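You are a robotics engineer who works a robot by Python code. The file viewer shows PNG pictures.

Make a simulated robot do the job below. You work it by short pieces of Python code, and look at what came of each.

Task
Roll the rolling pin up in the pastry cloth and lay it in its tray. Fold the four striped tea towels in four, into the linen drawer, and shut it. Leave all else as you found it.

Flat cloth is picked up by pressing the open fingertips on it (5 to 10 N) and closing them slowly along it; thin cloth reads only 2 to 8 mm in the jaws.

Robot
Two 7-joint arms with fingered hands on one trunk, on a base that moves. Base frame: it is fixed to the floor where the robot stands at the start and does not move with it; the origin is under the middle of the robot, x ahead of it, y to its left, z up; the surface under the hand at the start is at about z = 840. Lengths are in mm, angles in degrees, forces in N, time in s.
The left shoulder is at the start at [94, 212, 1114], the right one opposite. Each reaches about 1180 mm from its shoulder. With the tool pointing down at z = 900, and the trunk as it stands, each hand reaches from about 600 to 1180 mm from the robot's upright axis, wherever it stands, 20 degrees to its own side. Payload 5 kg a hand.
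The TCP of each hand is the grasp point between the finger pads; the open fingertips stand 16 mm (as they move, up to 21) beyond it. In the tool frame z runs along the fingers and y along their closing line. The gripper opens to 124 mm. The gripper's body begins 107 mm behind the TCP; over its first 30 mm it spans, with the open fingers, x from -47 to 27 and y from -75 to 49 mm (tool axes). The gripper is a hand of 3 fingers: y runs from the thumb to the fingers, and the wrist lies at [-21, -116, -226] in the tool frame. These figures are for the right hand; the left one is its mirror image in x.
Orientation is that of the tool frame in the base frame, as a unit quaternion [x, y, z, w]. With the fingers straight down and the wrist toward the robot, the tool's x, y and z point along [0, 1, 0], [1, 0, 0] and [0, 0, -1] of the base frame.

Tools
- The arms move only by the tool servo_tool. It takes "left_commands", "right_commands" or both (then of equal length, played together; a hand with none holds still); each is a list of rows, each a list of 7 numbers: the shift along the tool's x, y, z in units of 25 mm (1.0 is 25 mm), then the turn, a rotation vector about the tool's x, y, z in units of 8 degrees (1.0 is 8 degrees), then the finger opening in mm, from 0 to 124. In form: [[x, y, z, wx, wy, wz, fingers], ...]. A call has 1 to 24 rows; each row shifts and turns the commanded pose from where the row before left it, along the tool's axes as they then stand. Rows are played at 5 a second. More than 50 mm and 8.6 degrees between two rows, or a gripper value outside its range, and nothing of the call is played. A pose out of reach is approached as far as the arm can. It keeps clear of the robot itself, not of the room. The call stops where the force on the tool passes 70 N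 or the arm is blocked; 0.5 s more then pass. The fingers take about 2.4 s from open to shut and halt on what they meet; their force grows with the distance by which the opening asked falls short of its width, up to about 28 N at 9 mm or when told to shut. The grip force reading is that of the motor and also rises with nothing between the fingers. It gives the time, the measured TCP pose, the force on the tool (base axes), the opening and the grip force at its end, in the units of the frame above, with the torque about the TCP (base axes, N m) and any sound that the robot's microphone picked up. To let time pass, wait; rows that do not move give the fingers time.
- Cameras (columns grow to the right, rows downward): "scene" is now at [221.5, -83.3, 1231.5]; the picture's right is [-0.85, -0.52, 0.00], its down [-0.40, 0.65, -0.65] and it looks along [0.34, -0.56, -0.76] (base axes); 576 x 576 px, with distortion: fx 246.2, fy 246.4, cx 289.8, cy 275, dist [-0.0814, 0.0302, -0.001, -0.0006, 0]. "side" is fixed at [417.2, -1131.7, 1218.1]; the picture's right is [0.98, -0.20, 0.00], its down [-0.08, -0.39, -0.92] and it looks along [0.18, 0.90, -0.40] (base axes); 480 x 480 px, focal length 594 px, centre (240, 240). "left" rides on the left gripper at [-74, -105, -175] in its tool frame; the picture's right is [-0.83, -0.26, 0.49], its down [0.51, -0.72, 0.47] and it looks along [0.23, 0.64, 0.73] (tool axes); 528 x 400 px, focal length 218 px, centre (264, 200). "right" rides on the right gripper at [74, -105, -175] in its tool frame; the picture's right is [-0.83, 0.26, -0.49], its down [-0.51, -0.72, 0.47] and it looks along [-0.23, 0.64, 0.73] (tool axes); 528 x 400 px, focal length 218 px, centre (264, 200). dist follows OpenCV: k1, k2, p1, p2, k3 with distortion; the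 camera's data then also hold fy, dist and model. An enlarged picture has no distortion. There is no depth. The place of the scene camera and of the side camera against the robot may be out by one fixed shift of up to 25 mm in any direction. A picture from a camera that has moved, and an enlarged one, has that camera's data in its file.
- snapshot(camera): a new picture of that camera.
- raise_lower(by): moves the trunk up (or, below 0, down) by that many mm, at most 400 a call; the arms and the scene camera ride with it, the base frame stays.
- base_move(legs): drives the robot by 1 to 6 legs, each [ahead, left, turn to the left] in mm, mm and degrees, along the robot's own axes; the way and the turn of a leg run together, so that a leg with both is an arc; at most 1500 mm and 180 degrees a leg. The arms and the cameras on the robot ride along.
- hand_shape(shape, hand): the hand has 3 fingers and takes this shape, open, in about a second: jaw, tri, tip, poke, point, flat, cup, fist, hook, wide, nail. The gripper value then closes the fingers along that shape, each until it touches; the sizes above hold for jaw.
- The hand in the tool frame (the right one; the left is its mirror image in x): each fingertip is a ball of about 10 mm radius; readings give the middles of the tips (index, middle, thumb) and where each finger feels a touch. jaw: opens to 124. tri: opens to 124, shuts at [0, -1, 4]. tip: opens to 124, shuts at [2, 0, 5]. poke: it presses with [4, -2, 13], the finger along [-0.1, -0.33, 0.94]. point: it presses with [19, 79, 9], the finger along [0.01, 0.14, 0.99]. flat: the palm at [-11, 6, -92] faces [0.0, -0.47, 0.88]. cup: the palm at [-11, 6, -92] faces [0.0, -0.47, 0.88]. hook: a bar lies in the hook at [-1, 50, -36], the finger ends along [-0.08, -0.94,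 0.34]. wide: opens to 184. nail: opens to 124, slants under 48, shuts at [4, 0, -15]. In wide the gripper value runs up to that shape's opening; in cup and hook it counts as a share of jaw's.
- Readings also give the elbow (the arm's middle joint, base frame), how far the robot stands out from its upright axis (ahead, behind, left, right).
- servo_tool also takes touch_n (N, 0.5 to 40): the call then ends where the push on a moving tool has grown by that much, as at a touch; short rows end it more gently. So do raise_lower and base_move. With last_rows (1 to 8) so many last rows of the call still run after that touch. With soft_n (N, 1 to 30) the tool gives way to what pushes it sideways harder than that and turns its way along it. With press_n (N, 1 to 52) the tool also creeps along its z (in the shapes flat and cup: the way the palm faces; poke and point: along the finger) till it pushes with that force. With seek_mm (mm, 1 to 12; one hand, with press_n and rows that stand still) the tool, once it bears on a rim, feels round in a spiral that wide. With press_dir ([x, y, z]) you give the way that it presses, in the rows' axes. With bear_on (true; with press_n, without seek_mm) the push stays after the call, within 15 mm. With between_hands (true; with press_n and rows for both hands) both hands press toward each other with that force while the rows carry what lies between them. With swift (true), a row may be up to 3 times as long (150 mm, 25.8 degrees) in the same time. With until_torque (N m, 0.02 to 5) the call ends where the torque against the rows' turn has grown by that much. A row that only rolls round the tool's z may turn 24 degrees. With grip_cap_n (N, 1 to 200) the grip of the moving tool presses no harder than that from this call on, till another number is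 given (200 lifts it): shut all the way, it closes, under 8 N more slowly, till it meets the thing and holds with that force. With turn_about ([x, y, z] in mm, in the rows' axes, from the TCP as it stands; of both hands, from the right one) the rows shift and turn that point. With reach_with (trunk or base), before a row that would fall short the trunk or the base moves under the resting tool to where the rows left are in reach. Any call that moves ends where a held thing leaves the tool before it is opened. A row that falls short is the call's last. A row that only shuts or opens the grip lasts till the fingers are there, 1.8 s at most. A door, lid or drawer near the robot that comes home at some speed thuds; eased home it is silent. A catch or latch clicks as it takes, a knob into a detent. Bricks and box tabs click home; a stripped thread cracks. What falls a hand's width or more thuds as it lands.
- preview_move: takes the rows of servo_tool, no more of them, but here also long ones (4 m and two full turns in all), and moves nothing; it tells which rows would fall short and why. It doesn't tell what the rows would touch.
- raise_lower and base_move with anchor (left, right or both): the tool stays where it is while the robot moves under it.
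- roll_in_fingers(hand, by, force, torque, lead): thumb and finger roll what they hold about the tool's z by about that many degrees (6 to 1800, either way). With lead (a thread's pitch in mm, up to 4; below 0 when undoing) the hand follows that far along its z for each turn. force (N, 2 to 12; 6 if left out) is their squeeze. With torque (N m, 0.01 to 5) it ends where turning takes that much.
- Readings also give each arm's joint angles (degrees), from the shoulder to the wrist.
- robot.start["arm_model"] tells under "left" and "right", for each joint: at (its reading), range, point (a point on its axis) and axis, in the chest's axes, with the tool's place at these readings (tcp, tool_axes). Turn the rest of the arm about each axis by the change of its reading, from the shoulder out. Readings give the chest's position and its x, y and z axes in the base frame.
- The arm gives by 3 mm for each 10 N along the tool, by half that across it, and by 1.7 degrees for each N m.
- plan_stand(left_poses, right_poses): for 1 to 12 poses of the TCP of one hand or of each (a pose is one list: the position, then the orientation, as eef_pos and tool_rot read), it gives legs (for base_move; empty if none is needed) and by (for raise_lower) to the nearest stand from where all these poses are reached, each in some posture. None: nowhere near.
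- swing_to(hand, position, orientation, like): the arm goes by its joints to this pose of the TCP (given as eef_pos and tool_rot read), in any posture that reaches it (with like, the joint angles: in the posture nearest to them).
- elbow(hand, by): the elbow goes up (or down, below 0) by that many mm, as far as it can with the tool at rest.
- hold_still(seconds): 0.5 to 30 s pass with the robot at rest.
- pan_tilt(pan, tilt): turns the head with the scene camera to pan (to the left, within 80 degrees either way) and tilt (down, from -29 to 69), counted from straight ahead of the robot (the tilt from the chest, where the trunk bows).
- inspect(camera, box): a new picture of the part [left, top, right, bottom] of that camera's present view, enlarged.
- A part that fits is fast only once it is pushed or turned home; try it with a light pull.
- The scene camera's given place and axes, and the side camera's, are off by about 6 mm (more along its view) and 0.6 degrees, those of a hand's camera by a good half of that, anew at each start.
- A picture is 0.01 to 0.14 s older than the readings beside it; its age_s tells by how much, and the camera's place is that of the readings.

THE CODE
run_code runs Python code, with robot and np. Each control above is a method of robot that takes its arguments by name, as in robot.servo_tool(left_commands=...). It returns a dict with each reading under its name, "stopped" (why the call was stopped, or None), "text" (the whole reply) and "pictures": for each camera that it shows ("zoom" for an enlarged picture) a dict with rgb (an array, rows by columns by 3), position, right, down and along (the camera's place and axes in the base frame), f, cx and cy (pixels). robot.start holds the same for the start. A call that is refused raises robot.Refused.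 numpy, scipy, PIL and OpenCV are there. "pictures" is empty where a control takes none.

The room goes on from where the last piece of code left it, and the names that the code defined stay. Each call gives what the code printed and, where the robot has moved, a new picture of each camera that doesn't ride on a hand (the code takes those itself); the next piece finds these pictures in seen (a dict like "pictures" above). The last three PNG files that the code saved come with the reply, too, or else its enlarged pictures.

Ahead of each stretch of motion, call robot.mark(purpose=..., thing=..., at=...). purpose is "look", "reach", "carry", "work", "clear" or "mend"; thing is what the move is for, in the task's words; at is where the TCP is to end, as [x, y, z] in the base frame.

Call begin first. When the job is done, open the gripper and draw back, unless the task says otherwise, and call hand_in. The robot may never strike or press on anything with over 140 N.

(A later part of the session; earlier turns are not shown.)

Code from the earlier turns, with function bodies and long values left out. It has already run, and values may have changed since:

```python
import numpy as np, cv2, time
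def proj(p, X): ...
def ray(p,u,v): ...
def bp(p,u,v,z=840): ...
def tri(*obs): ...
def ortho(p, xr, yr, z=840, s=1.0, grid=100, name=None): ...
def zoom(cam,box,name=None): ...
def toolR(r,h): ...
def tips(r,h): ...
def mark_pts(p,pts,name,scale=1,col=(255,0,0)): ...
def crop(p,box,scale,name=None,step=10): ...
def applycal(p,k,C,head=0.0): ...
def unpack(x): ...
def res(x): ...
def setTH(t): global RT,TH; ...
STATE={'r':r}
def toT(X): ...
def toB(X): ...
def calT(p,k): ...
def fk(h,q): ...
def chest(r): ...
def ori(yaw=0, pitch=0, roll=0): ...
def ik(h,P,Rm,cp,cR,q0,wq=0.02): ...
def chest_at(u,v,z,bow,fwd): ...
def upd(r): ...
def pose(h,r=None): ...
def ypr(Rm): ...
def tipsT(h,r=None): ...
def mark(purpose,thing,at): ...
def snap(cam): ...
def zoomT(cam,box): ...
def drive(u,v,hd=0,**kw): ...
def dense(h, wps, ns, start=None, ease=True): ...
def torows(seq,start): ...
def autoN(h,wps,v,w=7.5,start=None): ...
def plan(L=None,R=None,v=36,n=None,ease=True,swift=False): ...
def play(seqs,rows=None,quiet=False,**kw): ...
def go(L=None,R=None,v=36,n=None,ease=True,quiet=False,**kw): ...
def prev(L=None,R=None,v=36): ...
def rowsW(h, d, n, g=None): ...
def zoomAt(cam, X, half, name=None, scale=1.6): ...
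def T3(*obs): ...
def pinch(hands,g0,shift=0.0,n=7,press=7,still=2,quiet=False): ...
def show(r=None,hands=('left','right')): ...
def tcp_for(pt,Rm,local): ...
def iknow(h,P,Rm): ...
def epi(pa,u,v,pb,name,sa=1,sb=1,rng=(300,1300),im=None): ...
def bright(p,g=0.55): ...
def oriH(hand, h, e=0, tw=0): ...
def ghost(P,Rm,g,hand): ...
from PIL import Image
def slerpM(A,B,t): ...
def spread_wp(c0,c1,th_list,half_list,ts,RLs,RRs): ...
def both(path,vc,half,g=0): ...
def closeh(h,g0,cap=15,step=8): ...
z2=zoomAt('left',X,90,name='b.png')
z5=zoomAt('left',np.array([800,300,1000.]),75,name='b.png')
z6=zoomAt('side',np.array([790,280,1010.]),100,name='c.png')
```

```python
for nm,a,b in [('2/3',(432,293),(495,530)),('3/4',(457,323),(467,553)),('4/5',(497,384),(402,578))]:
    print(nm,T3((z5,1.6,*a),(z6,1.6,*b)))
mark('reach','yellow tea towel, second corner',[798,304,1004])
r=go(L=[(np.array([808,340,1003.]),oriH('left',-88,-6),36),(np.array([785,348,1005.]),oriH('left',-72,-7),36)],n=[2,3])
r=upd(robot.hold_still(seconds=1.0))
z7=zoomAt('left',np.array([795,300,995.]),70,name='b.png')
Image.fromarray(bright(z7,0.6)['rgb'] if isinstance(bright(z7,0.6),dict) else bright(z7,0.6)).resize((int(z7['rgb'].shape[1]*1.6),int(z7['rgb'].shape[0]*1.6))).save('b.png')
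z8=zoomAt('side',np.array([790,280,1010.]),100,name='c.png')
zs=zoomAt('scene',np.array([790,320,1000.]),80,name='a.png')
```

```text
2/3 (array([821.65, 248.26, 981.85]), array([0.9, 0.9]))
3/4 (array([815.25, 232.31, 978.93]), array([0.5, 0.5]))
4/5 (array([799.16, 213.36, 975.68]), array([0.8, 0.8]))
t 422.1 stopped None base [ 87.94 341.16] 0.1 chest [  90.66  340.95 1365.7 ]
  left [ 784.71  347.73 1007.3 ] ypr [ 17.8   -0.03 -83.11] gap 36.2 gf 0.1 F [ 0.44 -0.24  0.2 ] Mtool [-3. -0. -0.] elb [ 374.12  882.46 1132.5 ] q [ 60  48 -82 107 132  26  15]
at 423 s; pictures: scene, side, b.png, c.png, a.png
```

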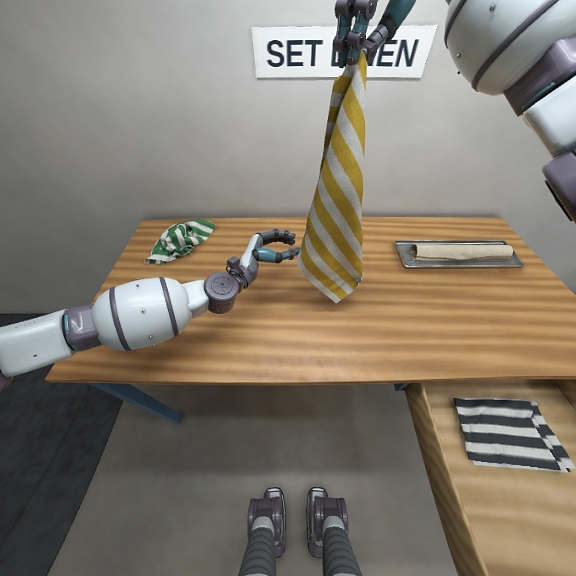

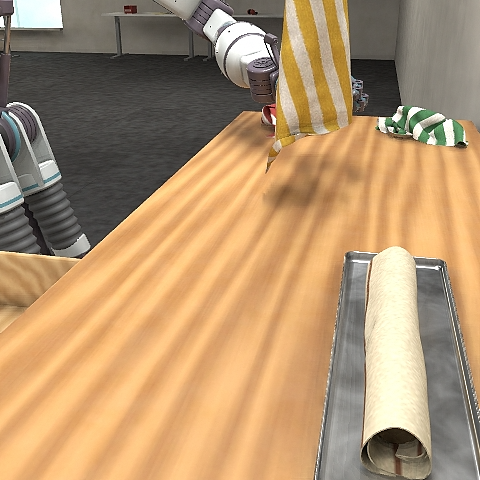

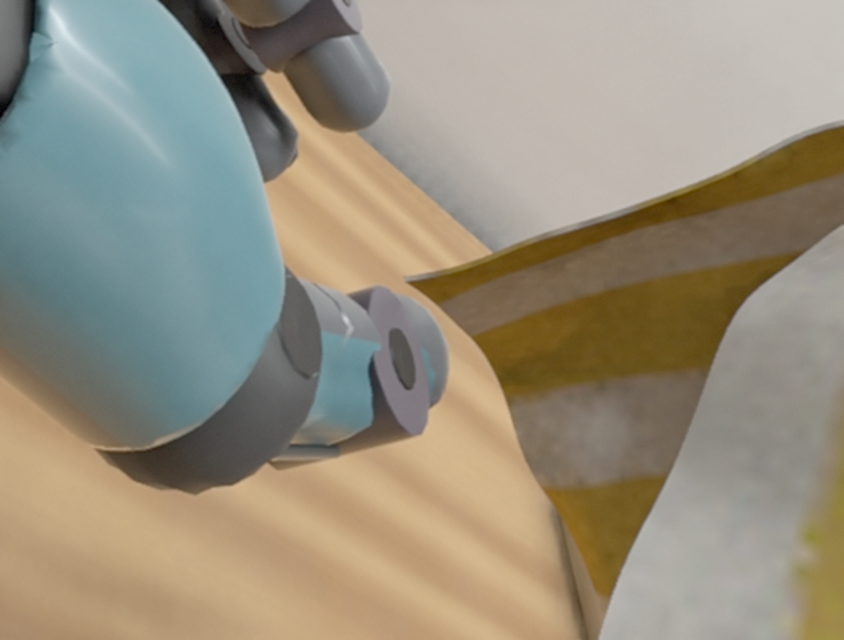

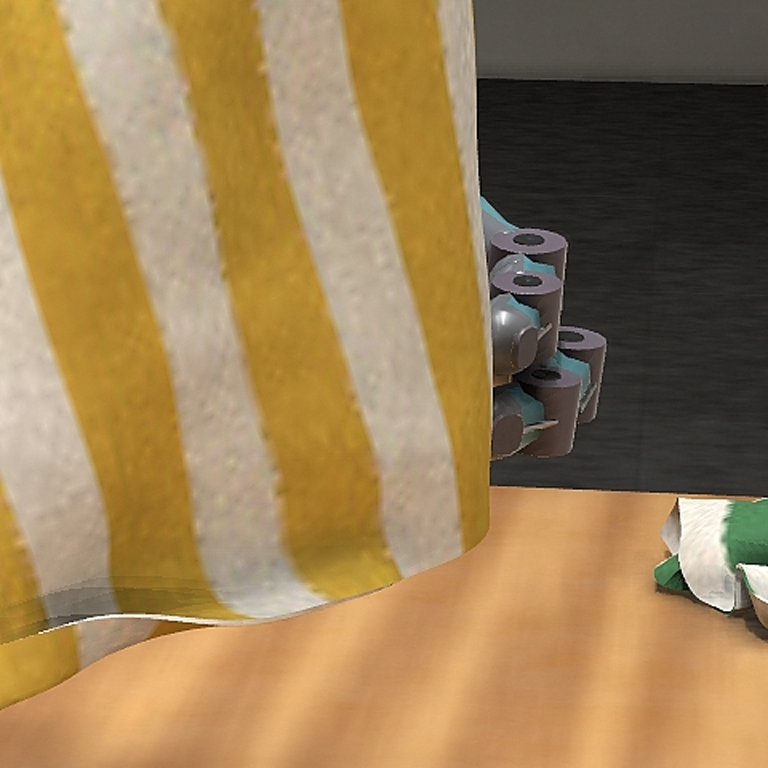

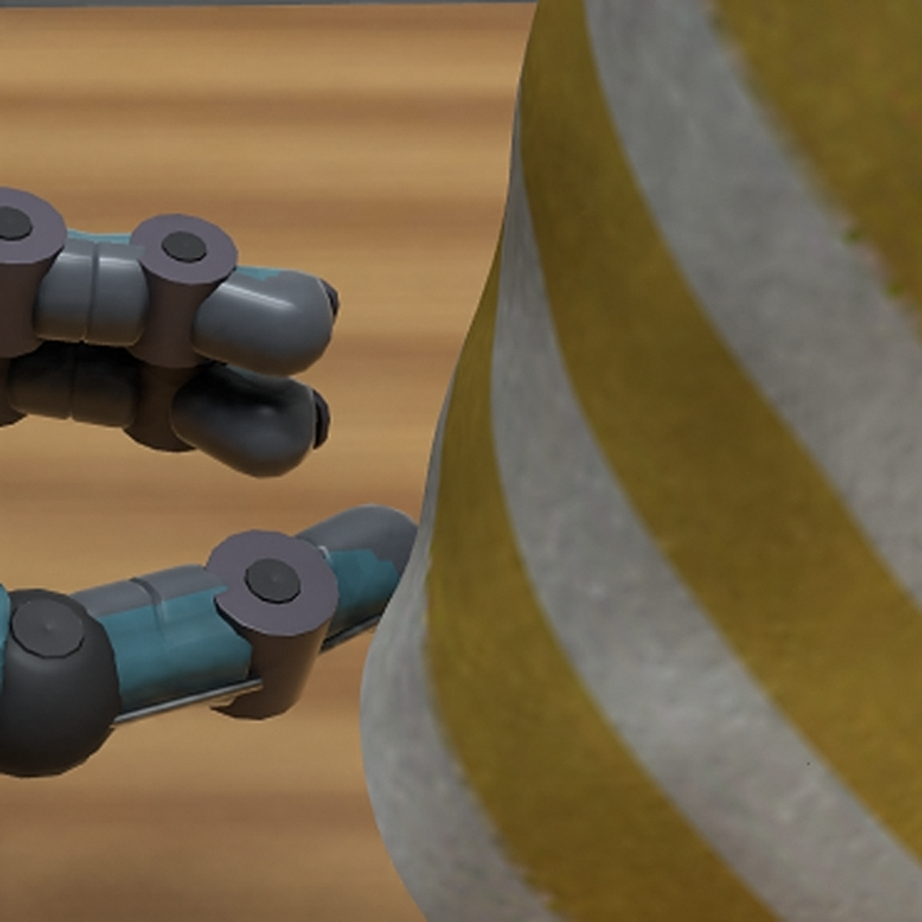

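```python
print('3/4',T3((z7,1.6,507,402),(z8,1.6,463,553)),T3((z7,1.6,507,402),(z5,1.6,457,323)))
print('4/5',T3((z7,1.6,543,487),(z8,1.6,402,578)),T3((z7,1.6,543,487),(z5,1.6,497,384)))
print('2/3',T3((z7,1.6,470,337),(z5,1.6,432,293)))
print('tip',T3((z7,1.6,406,279),(z2,1.6,400,276)))
print('tip',T3((z7,1.6,406,279),(z5,1.6,395,295)))
epi(z7,406,279,z5,'a.png',1.6,1.6,rng=(220,320))
for d in range(230,310,10):
    a=bp(z7,406/1.6,279/1.6,900); c=z7['position']; e=(a-c)/np.linalg.norm(a-c); b=bp(z7,437/1.6,304/1.6,900); e2=(b-c)/np.linalg.norm(b-c)
    print(d,c+d*e,c+d*e2)
```

```text
3/4 (array([813.98, 237.65, 977.91]), array([0.6, 0.6])) (array([813.84, 238.34, 980.14]), array([1.4, 1.4]))
4/5 (array([799.48, 220.38, 974.24]), array([0.1, 0.1])) (array([795.41, 226.47, 979.06]), array([1.7, 1.7]))
2/3 (array([817.48, 262.7 , 986.74]), array([1.6, 1.6]))
tip (array([797.07, 311.13, 996.03]), array([3., 3.]))
tip (array([809.42, 299.37, 993.44]), array([1.6, 1.6]))
230 [ 785.39  323.39 1006.76] [ 781.06  317.56 1009.37]
240 [ 791.89  316.96 1002.71] [ 787.37  310.88 1005.44]
250 [798.39 310.53 998.66] [ 793.68  304.19 1001.5 ]
260 [804.89 304.1  994.61] [799.99 297.51 997.57]
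270 [811.39 297.67 990.56] [806.31 290.83 993.63]
280 [817.9  291.24 986.51] [812.62 284.14 989.69]
290 [824.4  284.81 982.47] [818.93 277.46 985.76]
300 [830.9  278.38 978.42] [825.24 270.78 981.82]
at 423 s; pictures: a.png
```

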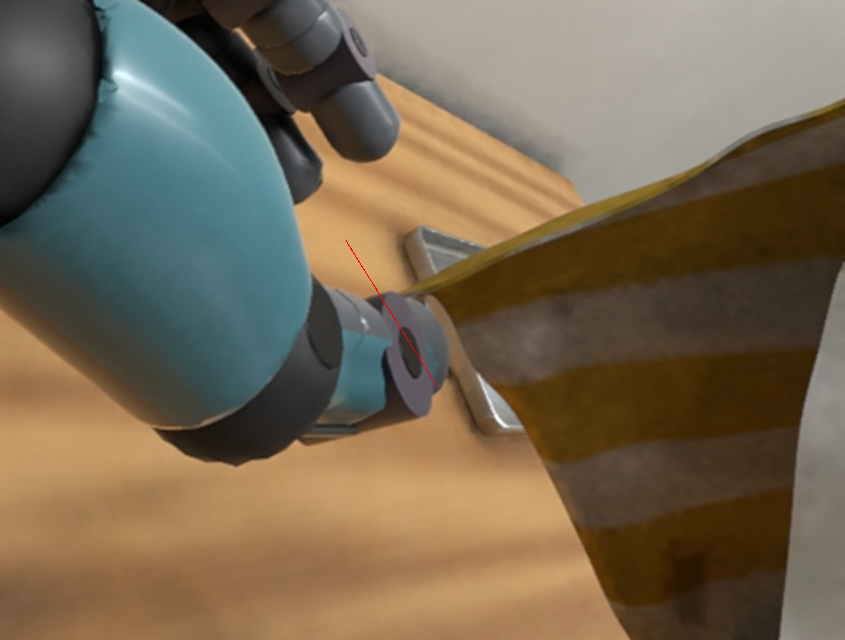

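```python
mark('reach','yellow tea towel, second corner',[809,284,1009])
r=go(L=[(np.array([799,322,1011.]),oriH('left',-75,-8),36),(np.array([809,284,1009.]),oriH('left',-76,-8),36)],n=[2,3])
z7=zoomAt('left',np.array([808,285,1005.]),60,name='b.png')
Image.fromarray(bright(z7,0.6)['rgb'] if isinstance(bright(z7,0.6),dict) else bright(z7,0.6)).resize((int(z7['rgb'].shape[1]*1.6),int(z7['rgb'].shape[0]*1.6))).save('b.png')
z8=zoomAt('side',np.array([790,280,1010.]),100,name='c.png')
```

```text
t 424.8 stopped None base [ 87.94 341.16] 0.1 chest [  90.54  341.23 1365.7 ]
  left [ 810.42  283.1  1007.9 ] ypr [ 14.39   0.09 -82.23] gap 36.2 gf 0.0 F [0.  0.  0.4] Mtool [-1. -1.  2.] elb [ 418.07  840.29 1128.  ] q [ 64  41 -84 102 136  25  11]
at 425 s; pictures: scene, side, b.png, c.png
```

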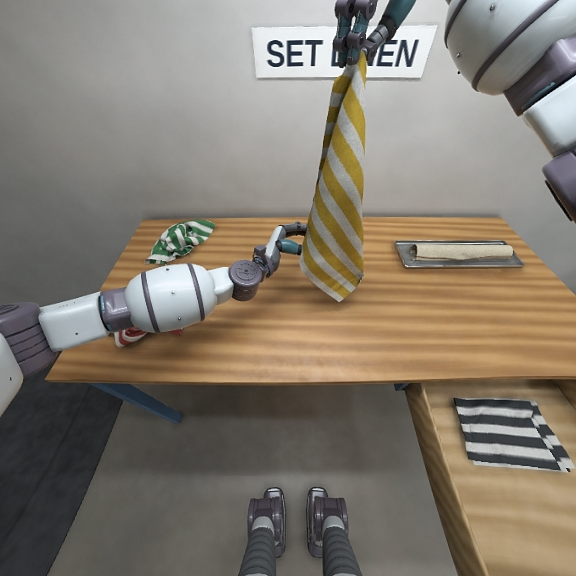

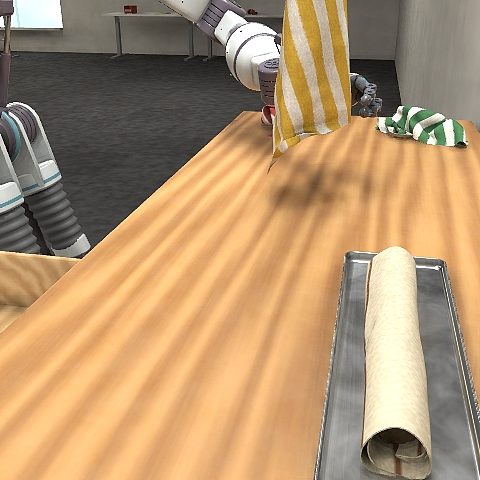

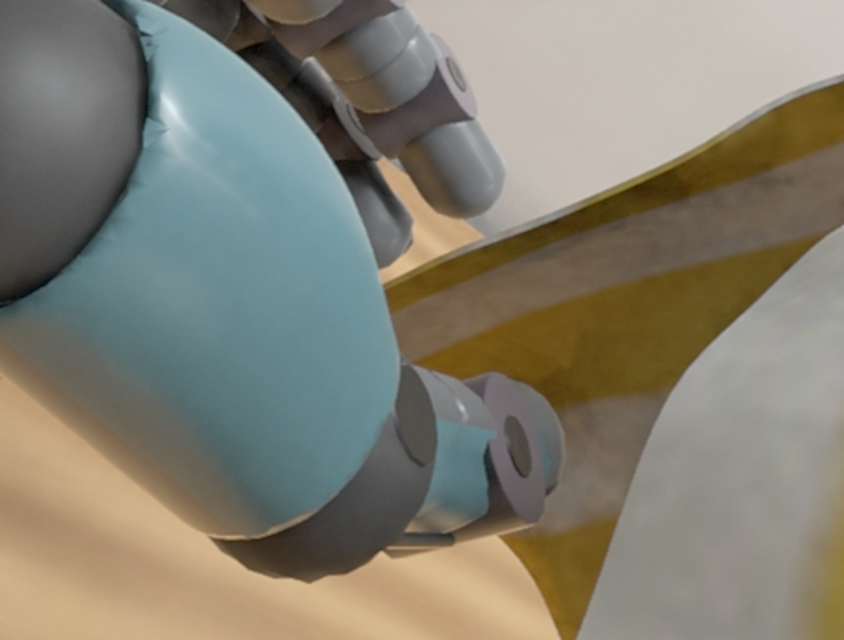

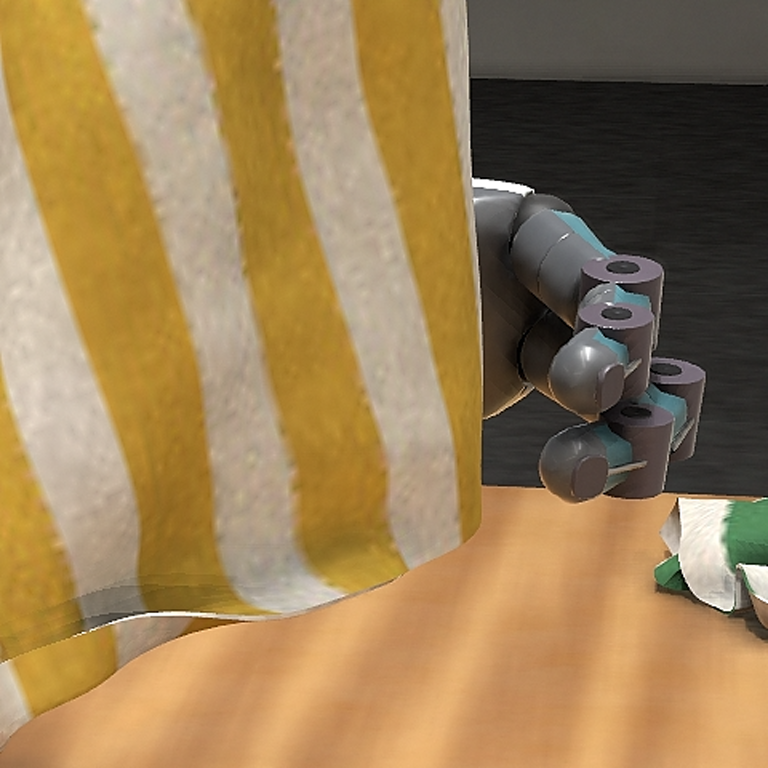

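```python
r=closeh('left',36,step=10)
z7=zoomAt('left',np.array([808,285,1005.]),60,name='b.png')
z8=zoomAt('side',np.array([790,280,1010.]),100,name='c.png')
RL0=oriH('left',-76,-8)
def spread2(c0,c1,sign,th_list,half_list,ts,RLs,RRs):
    # sign=+1: left starts on top; -1: right starts on top
    L=[];R=[]
    for th,hl,t,RL,RR in zip(th_list,half_list,ts,RLs,RRs):
        c=c0+(c1-c0)*t; d=np.array([0,np.sin(np.radians(th)),sign*np.cos(np.radians(th))])*hl
        L.append((c+d,RL,0)); R.append((c-d,RR,0))
    return L,R
ts=[0.33,0.67,1.0]
L,R=spread2(np.array([776,270,1235.]),np.array([672,340,1205.]),-1,[33,64,90],[192,194,212],ts,[slerpM(RL0,ori(0,25),t) for t in ts],[ori(85,31),ori(42,28),ori(0,25)])
print(prev(L=L,R=R))
```

```text
t 428.3 stopped None base [ 87.94 341.16] 0.1 chest [  90.75  340.99 1365.7 ]
  left [ 810.64  283.09 1007.9 ] ypr [ 14.39   0.09 -82.23] gap 0.3 gf 0.1 F [ 0.66 -0.25 -0.5 ] Mtool [2. 0. 2.] elb [ 418.07  840.29 1128.  ] q [ 64  41 -84 102 136  25  11]
    left_mean force [0.04, -0.06, 0.05]
    right_mean force [-0.09, -0.08, -0.39]
[[-9.7, 9.7, 4.9], [15.0, 2.3, 4.8], [-0.2, -12.3, 3.2]]
left hand would fall short: row 12, 13, 14, 15, 16, 17, 18, 19, 20, 21, 22, 23, 24 (row 12: joint 3, 5 at its end (1 is at the shoulder); short by 8.0 mm and 3.0 degrees; another posture of the arm reaches the last pose; with reach_with the robot looks for a place from which the rows are in reach)
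None
at 429 s; pictures: scene, side, b.png, c.png
```

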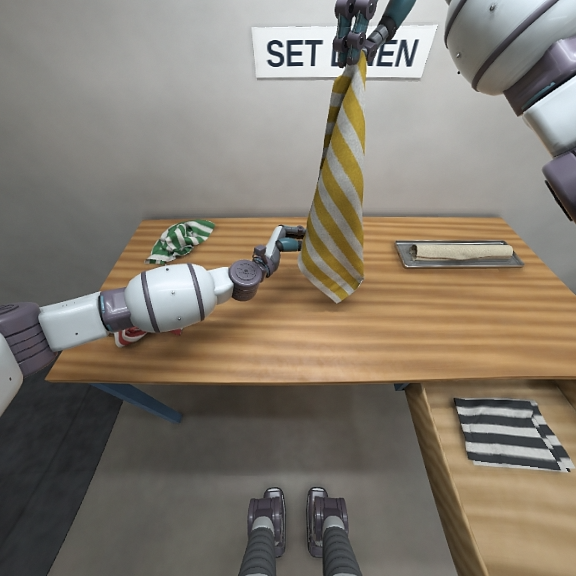

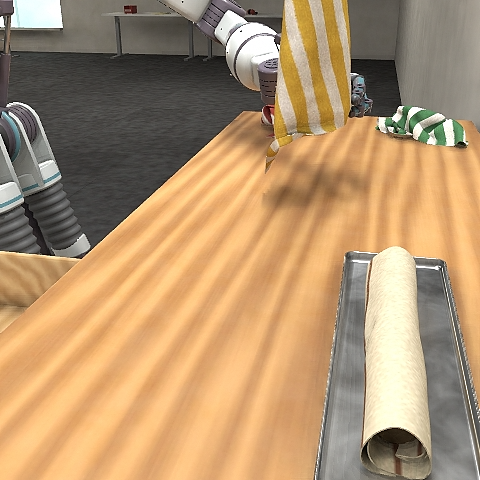

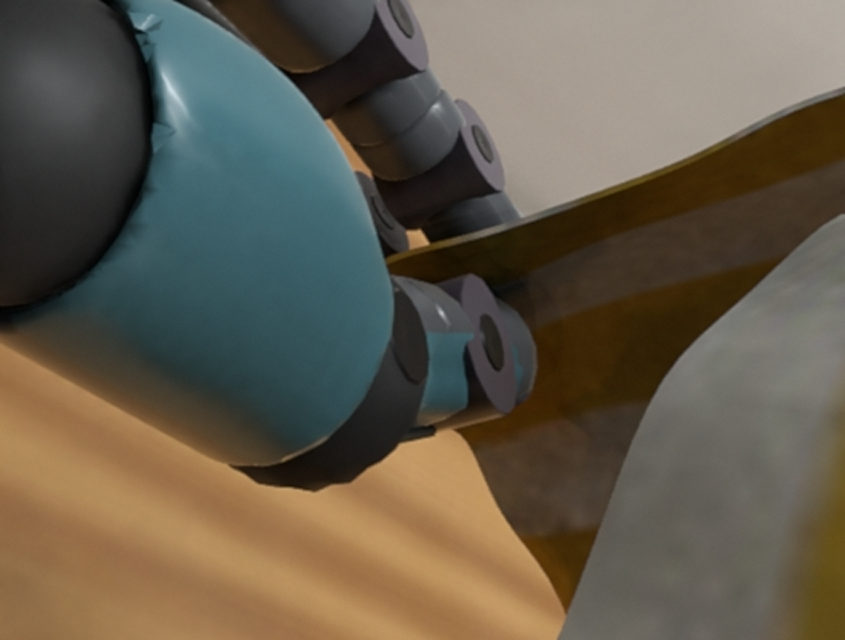

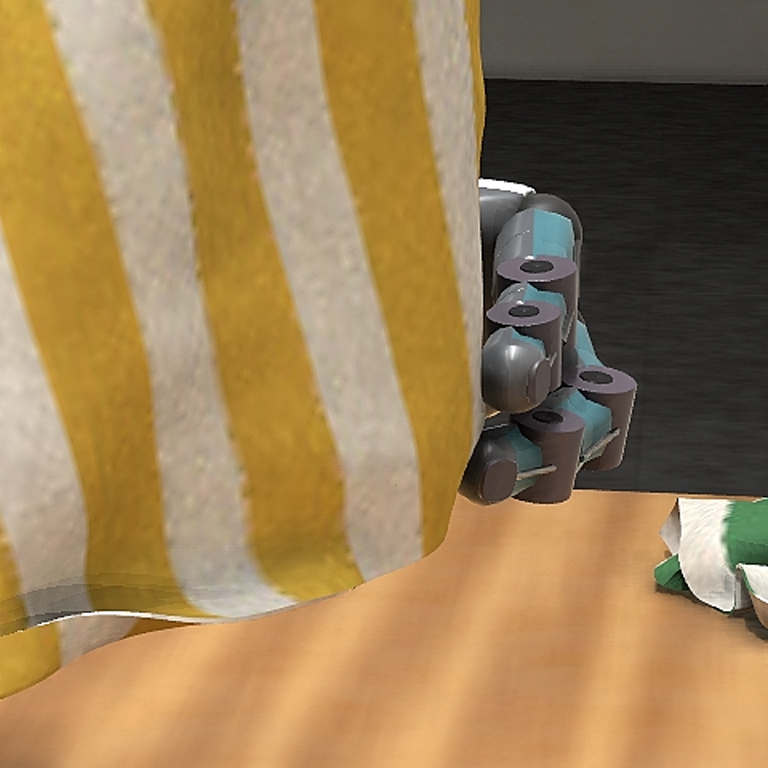

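```python
r=upd(robot.servo_tool(left_commands=[[0,0,0,0,0,0,0.0]]*2,grip_cap_n=15))
show(hands=('left',)); print(r['left_fingertips']); print([l for l in r['text'].split('\n') if 'left' in l])
```

```text
t 433.5 stopped None base [ 87.94 341.16] 0.1 chest [  90.75  340.99 1365.7 ]
  left [ 810.64  283.09 1007.9 ] ypr [ 14.39   0.09 -82.23] gap 0.0 gf 15.1 F [ 0.06  0.36 -0.3 ] Mtool [3. 4. 3.] elb [ 418.07  840.29 1128.  ] q [ 64  41 -84 102 136  25  11]
    left_mean force [-0.42, 0.1, 0.12]
    right_mean force [0.01, 0.06, -0.59]
[[-8.4, 6.5, 5.3], [15.0, 2.1, 5.5], [-0.5, -9.1, 4.0]]
['left_eef_pos: [855.7, -71.1, 1007.9]', 'left_tool_rot: [0.576, 0.486, -0.502, 0.425]', 'left_wrist_force: [0.2, 0.3, -0.3]', 'left_mean force: [-0.42, 0.1, 0.12]', 'left_moment: [0.04, -0.03, -0.03]', 'left_finger_gap: 0.0', 'left_gripper_force: 15.1', 'left_shape: jaw', 'left_fingertips: [[-8.4, 6.5, 5.3], [15.0, 2.1, 5.5], [-0.5, -9.1, 4.0]]', 'left_joint angles: [63.9, 40.9, -83.9, 101.8, 136.1, 24.9, 11.3]', 'left_elbow: [723.7, 597.6, 1128.0]', "left joints allow a turn about the tool's z of: [280.0, -20.0]", 'trunk travel left (down, up): [-544.0, 19.0]']
at 434 s; pictures: scene, side
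```

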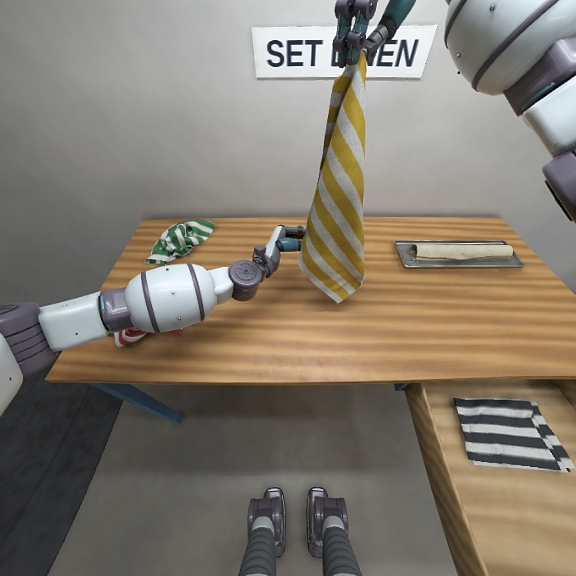

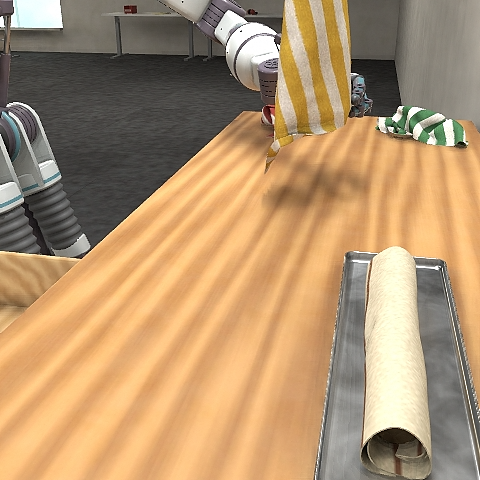

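```python
cands={}
for nm,RLs in {'a':[oriH('left',-105,-12),slerpM(oriH('left',-105,-12),ori(0,25),0.5),ori(0,25)],
               'b':[oriH('left',-115,-8),slerpM(oriH('left',-115,-8),ori(0,25),0.5),ori(0,25)],
               'c':[oriH('left',-100,0),slerpM(oriH('left',-100,0),ori(0,25),0.5),ori(0,25)]}.items():
    L,R=spread2(np.array([776,270,1235.]),np.array([672,340,1205.]),-1,[30,62,90],[192,194,212],ts,RLs,[ori(85,31),ori(42,28),ori(0,25)])
    cands[nm]=(L,R); print(nm); prev(L=L,R=R)
```

```text
a
every row is in reach
b
every row is in reach
c
every row is in reach
at 437 s; pictures: scene, side
```

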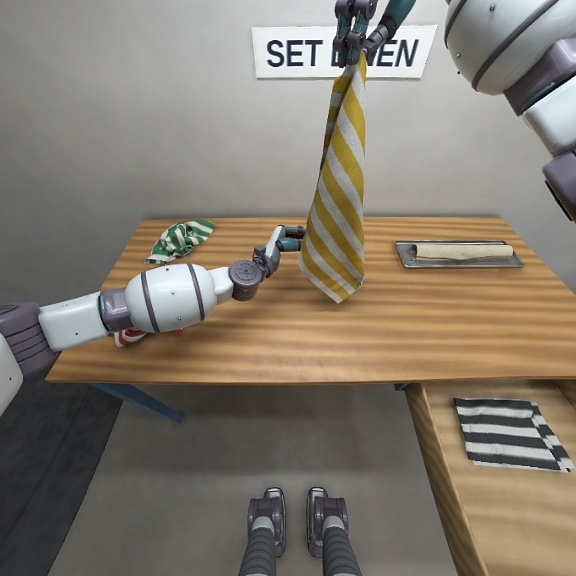

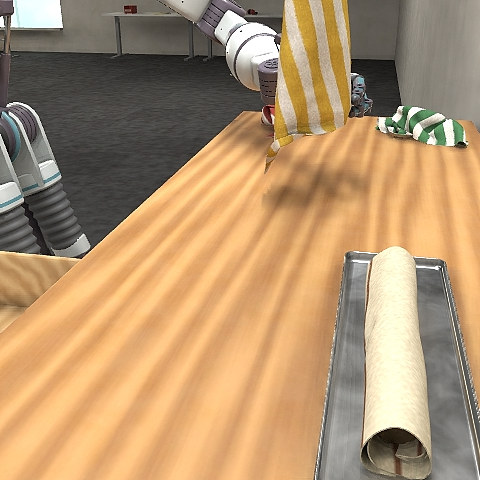

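```python
L,R=cands['a']
mark('work','yellow tea towel',[672,340,1205])
r=go(L=L,R=R,n=[7,7,7])
r=upd(robot.hold_still(seconds=1.0))
z1=zoomAt('scene',np.array([675,340,1020.]),290,name='a.png')
z3=zoomAt('side',np.array([675,250,1020.]),200,name='c.png')
```

```text
t 442.7 stopped None base [ 87.94 341.16] 0.1 chest [  90.4   341.05 1366.1 ]
  left [ 672.31  551.75 1205.4 ] ypr [-0.41 25.18  0.27] gap 0.0 gf 14.5 F [ 0.19 -0.68 -0.6 ] Mtool [-1. -0.  2.] elb [ 314.53  983.35 1308.1 ] q [ 83  68 -70 143  28 -79  76]
  right [ 673.92  128.19 1204.2 ] ypr [-0.03 25.18 -0.24] gap 2.2 gf 14.7 F [ 0.24  0.44 -0.3 ] Mtool [-0.  0. -3.] elb [ 314.41 -301.48 1301.1 ] q [ 80  68 -67 143  28 -80  75]
at 445 s; pictures: scene, side, a.png, c.png
```

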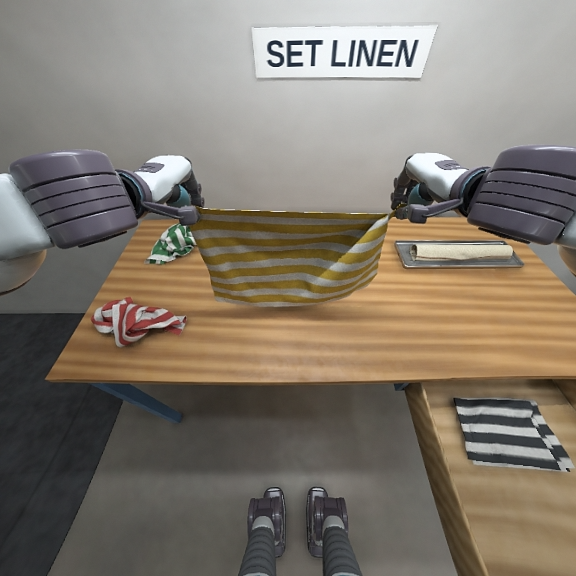

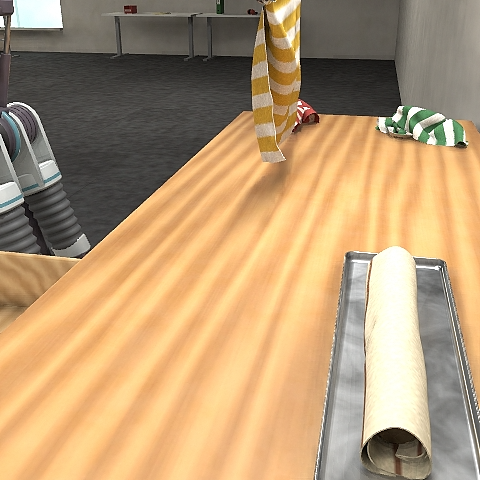

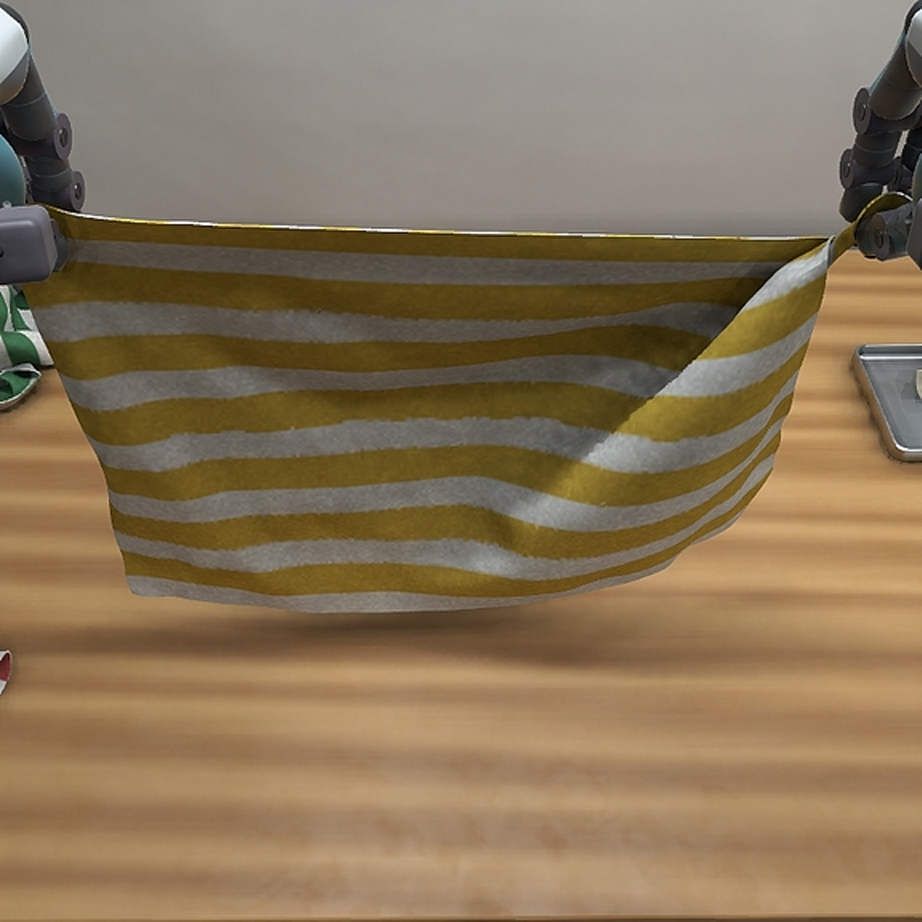

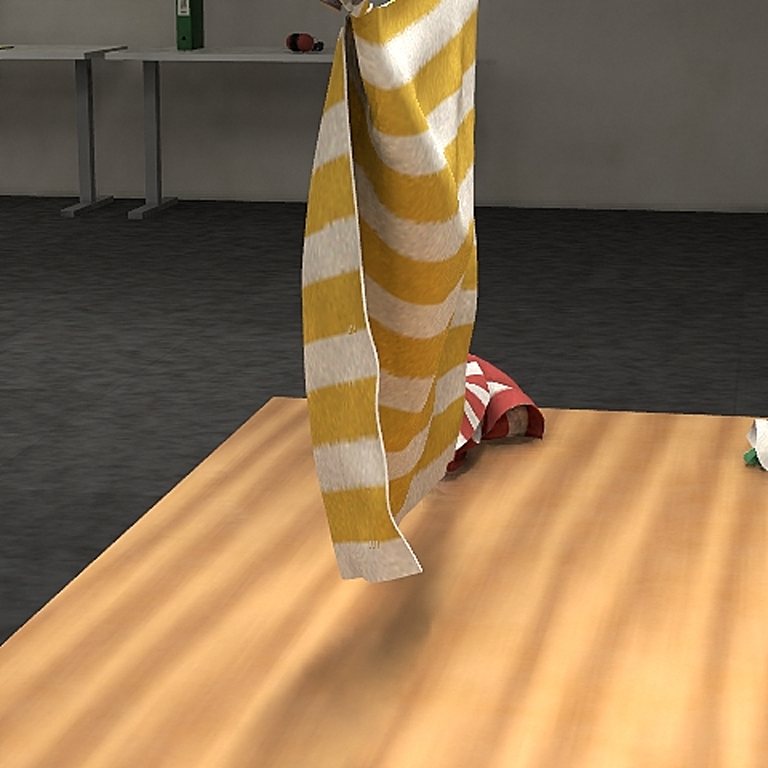

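```python
PR=pose('right')[0]
zb=zoomAt('right',PR+np.array([0,25,-20.]),60,name='b.png')
z1=zoomAt('scene',PR+np.array([0,30,-25.]),70,name='a.png')
z3=zoomAt('side',PR+np.array([0,30,-40.]),60,name='c.png')
print(STATE['r']['right_fingertips'])
```

```text
[[8.3, 9.9, 4.6], [-14.7, 2.3, 3.6], [1.0, -7.2, 2.4]]
at 449 s; pictures: b.png, a.png, c.png
```

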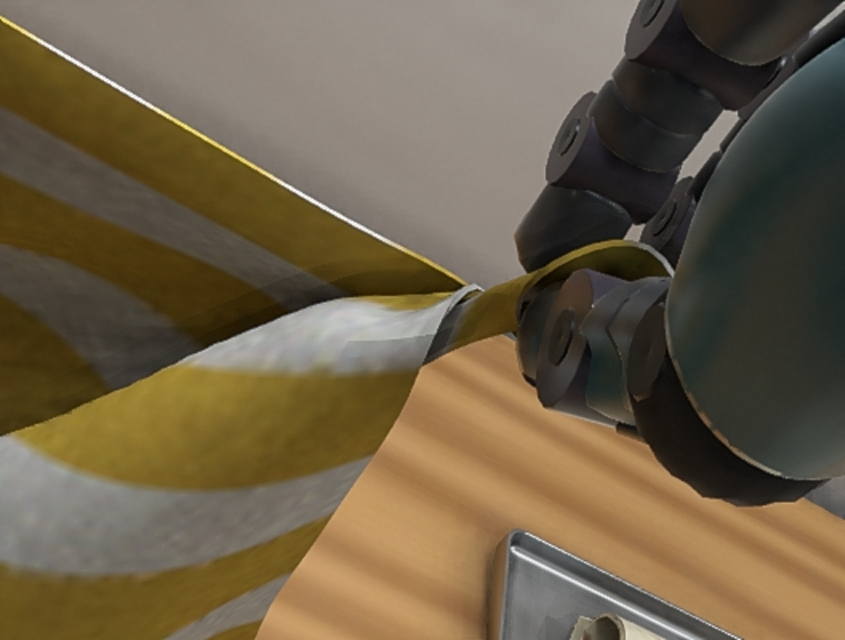

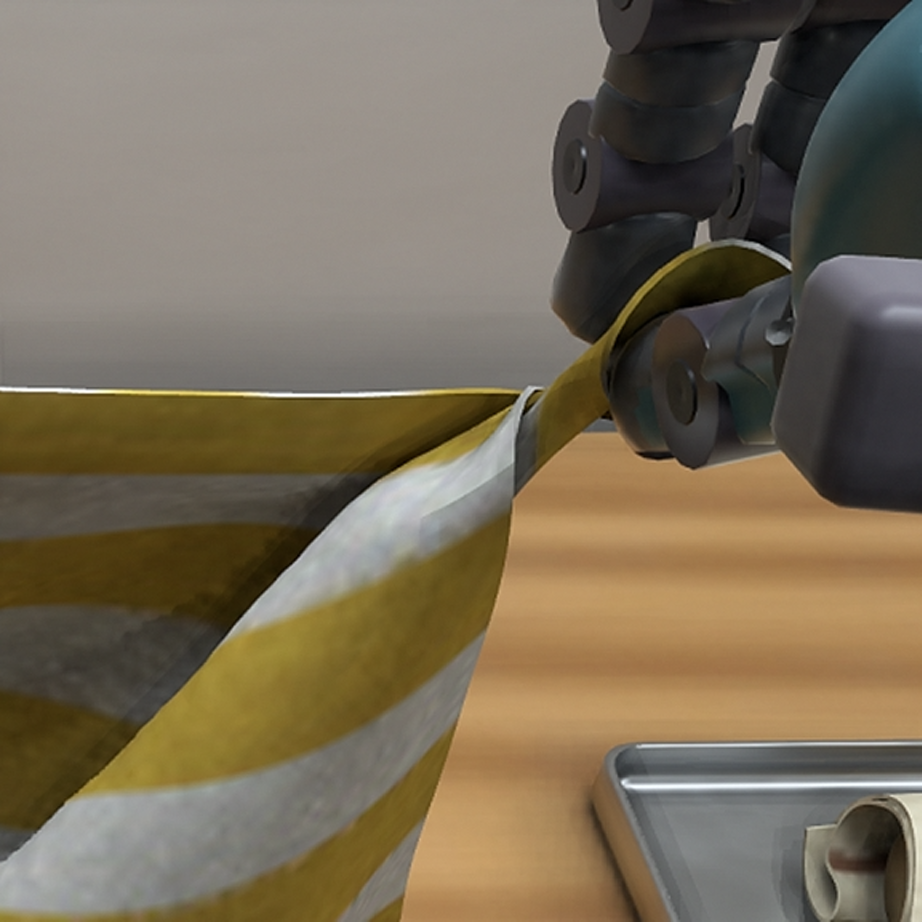

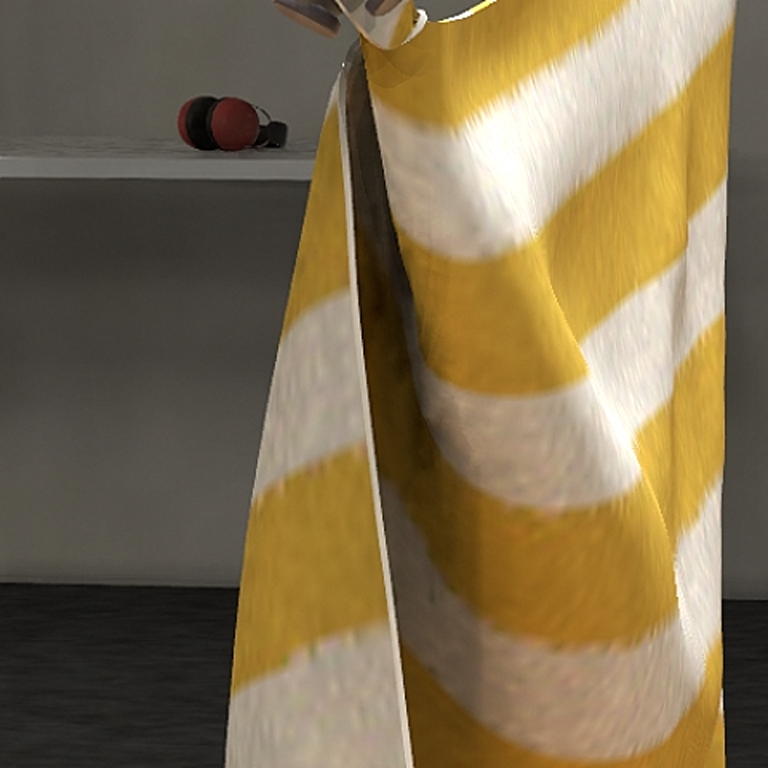

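```python
RRend=oriH('right',65,-10); RLend=ori(-45,25,35)
L=[(np.array([700,520,1300.]),slerpM(ori(0,25),RLend,0.33),0),(np.array([730,460,1385.]),slerpM(ori(0,25),RLend,0.67),0),(np.array([760,400,1432.]),RLend,0)]
R=[(np.array([685,175,1130.]),slerpM(ori(0,25),RRend,0.33),0),(np.array([705,250,1060.]),slerpM(ori(0,25),RRend,0.67),0),(np.array([728,335,1025.]),RRend,0)]
for a,b in zip(L,R): print(np.linalg.norm(a[0]-b[0]))
print(prev(L=L,R=R))
iknow('left',L[-1][0],L[-1][1])
mark('mend','yellow tea towel, twisted corner',[728,335,1025])
r=go(L=L,R=R,n=[5,5,5])
ps=snap('scene'); Image.fromarray(ps['rgb']).resize((1152,1152)).save('a.png')
zb=zoomAt('right',pose('right')[0]+np.array([0,10,10.]),80,name='b.png')
```

```text
384.9025850783546
387.74991940682594
413.3981132032414
every row is in reach
None
left [ 760.  400. 1432.] q [109.  45. -70. 125.  45. -76.  32.] err 0.0 elbow [ 468.  867. 1421.] wrist [ 548.  454. 1562.]
t 456.6 stopped None base [ 87.94 341.16] 0.1 chest [  90.53  341.   1365.8 ]
  left [ 759.51  399.89 1431.9 ] ypr [-44.64  24.89  34.78] gap 0.0 gf 15.2 F [ 0.18  0.08 -0.6 ] Mtool [ 1.  1. -0.] elb [ 472.64  866.23 1411.8 ] q [107  44 -68 125  45 -77  32]
  right [ 725.49  337.89 1028.4 ] ypr [-24.54  -0.11  80.33] gap 2.2 gf 14.8 F [-0.44 -0.74  0.8 ] Mtool [ 2. -1.  0.] elb [ 264.93 -179.79 1024.5 ] q [ 32  43 -51 120 -22 -32 150]
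at 457 s; pictures: scene, side, a.png, b.png
```

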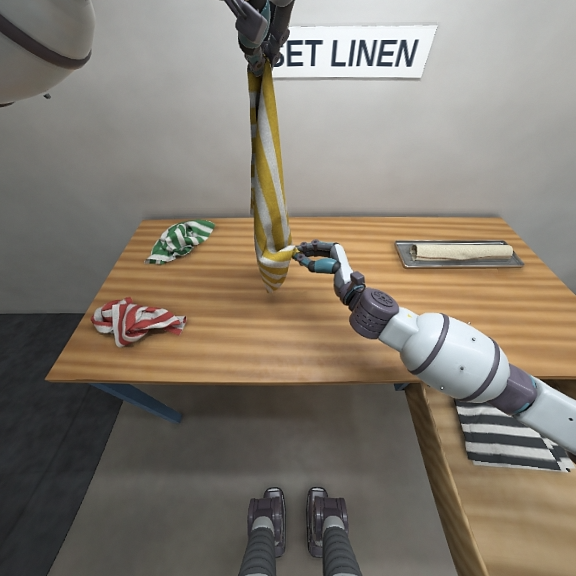

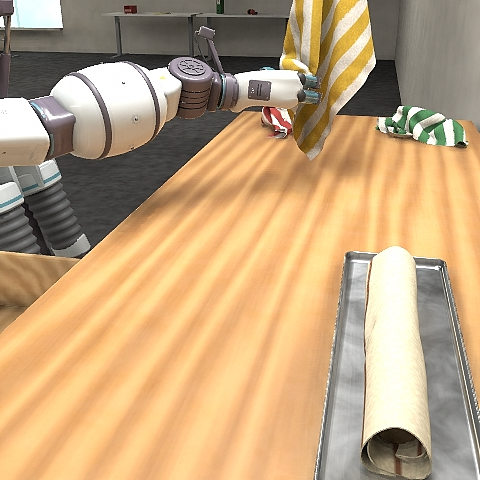

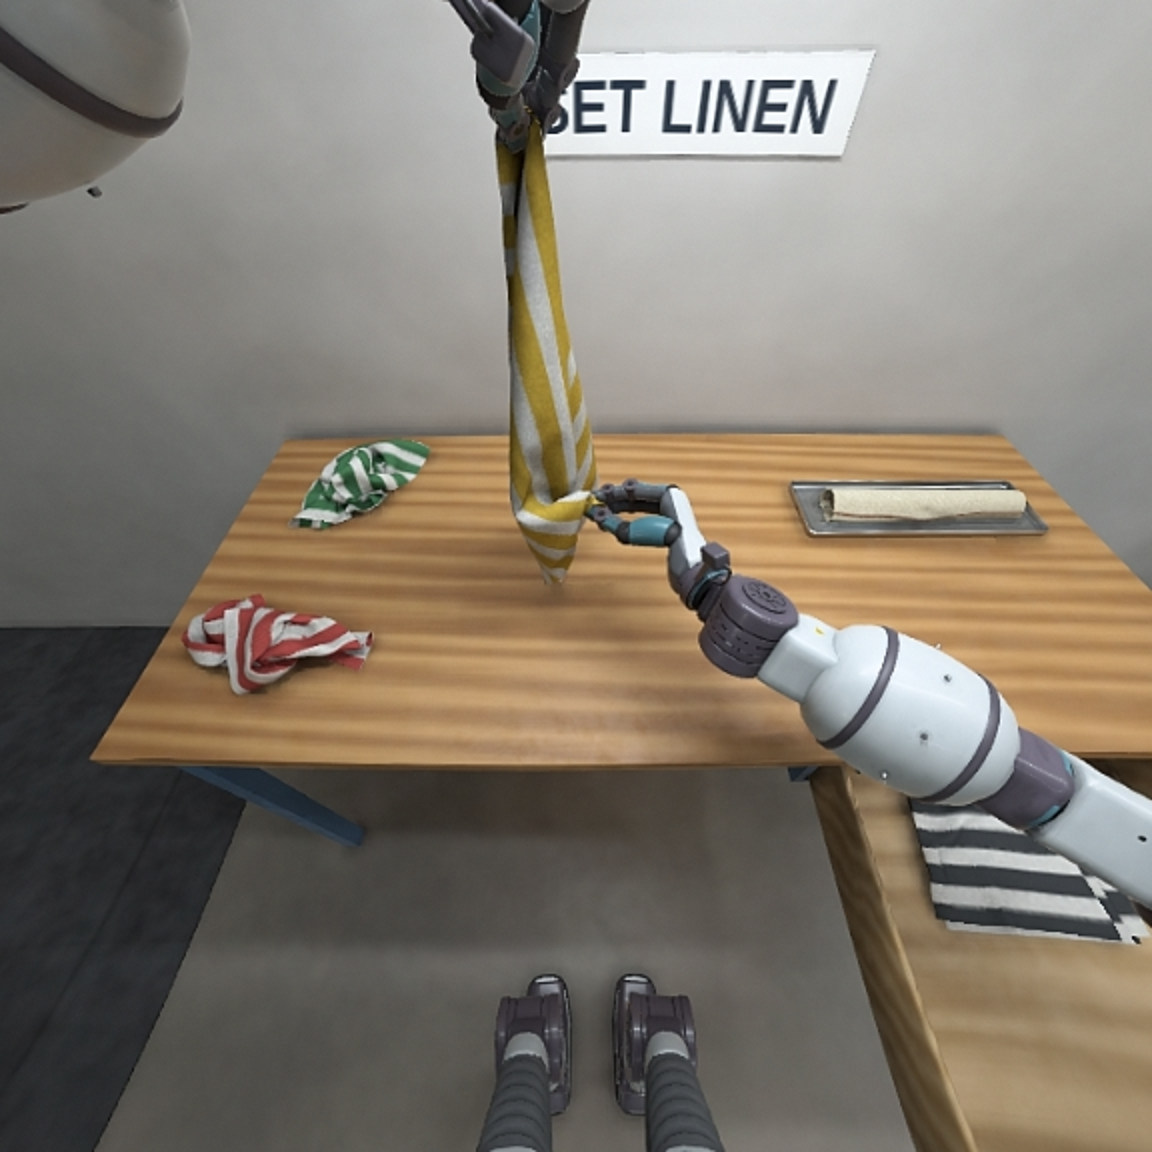

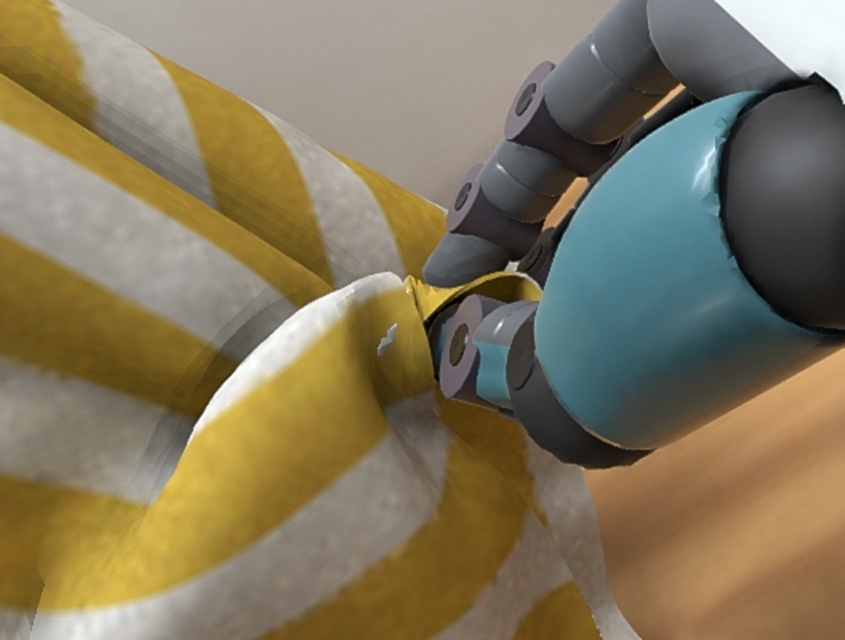

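```python
mark('mend','yellow tea towel, twisted corner',[700,265,1005])
R=[(np.array([726,337,1027.]),oriH('right',65,-10),30),(np.array([700,265,1005.]),oriH('right',72,-8),36)]
r=go(R=R,n=[2,4])
r=upd(robot.hold_still(seconds=2.0))
ps=snap('scene'); Image.fromarray(ps['rgb']).resize((1152,1152)).save('a.png')
pr=snap('right'); Image.fromarray(pr['rgb']).resize((1056,800)).save('b.png')
z3=zoomAt('side',np.array([750,380,1000.]),150,name='c.png')
```

```text
t 459.3 stopped None base [ 87.94 341.16] 0.1 chest [  92.53  341.67 1365.3 ]
  right [ 699.64  262.46 1003.8 ] ypr [-18.27  -0.28  81.96] gap 34.8 gf 0.1 F [-0.09  0.94  0.7 ] Mtool [ 3. -0. -0.] elb [ 195.86 -220.61 1043.7 ] q [ 21  50 -40 118 -18 -13 148]
at 462 s; pictures: scene, side, a.png, b.png, c.png
```

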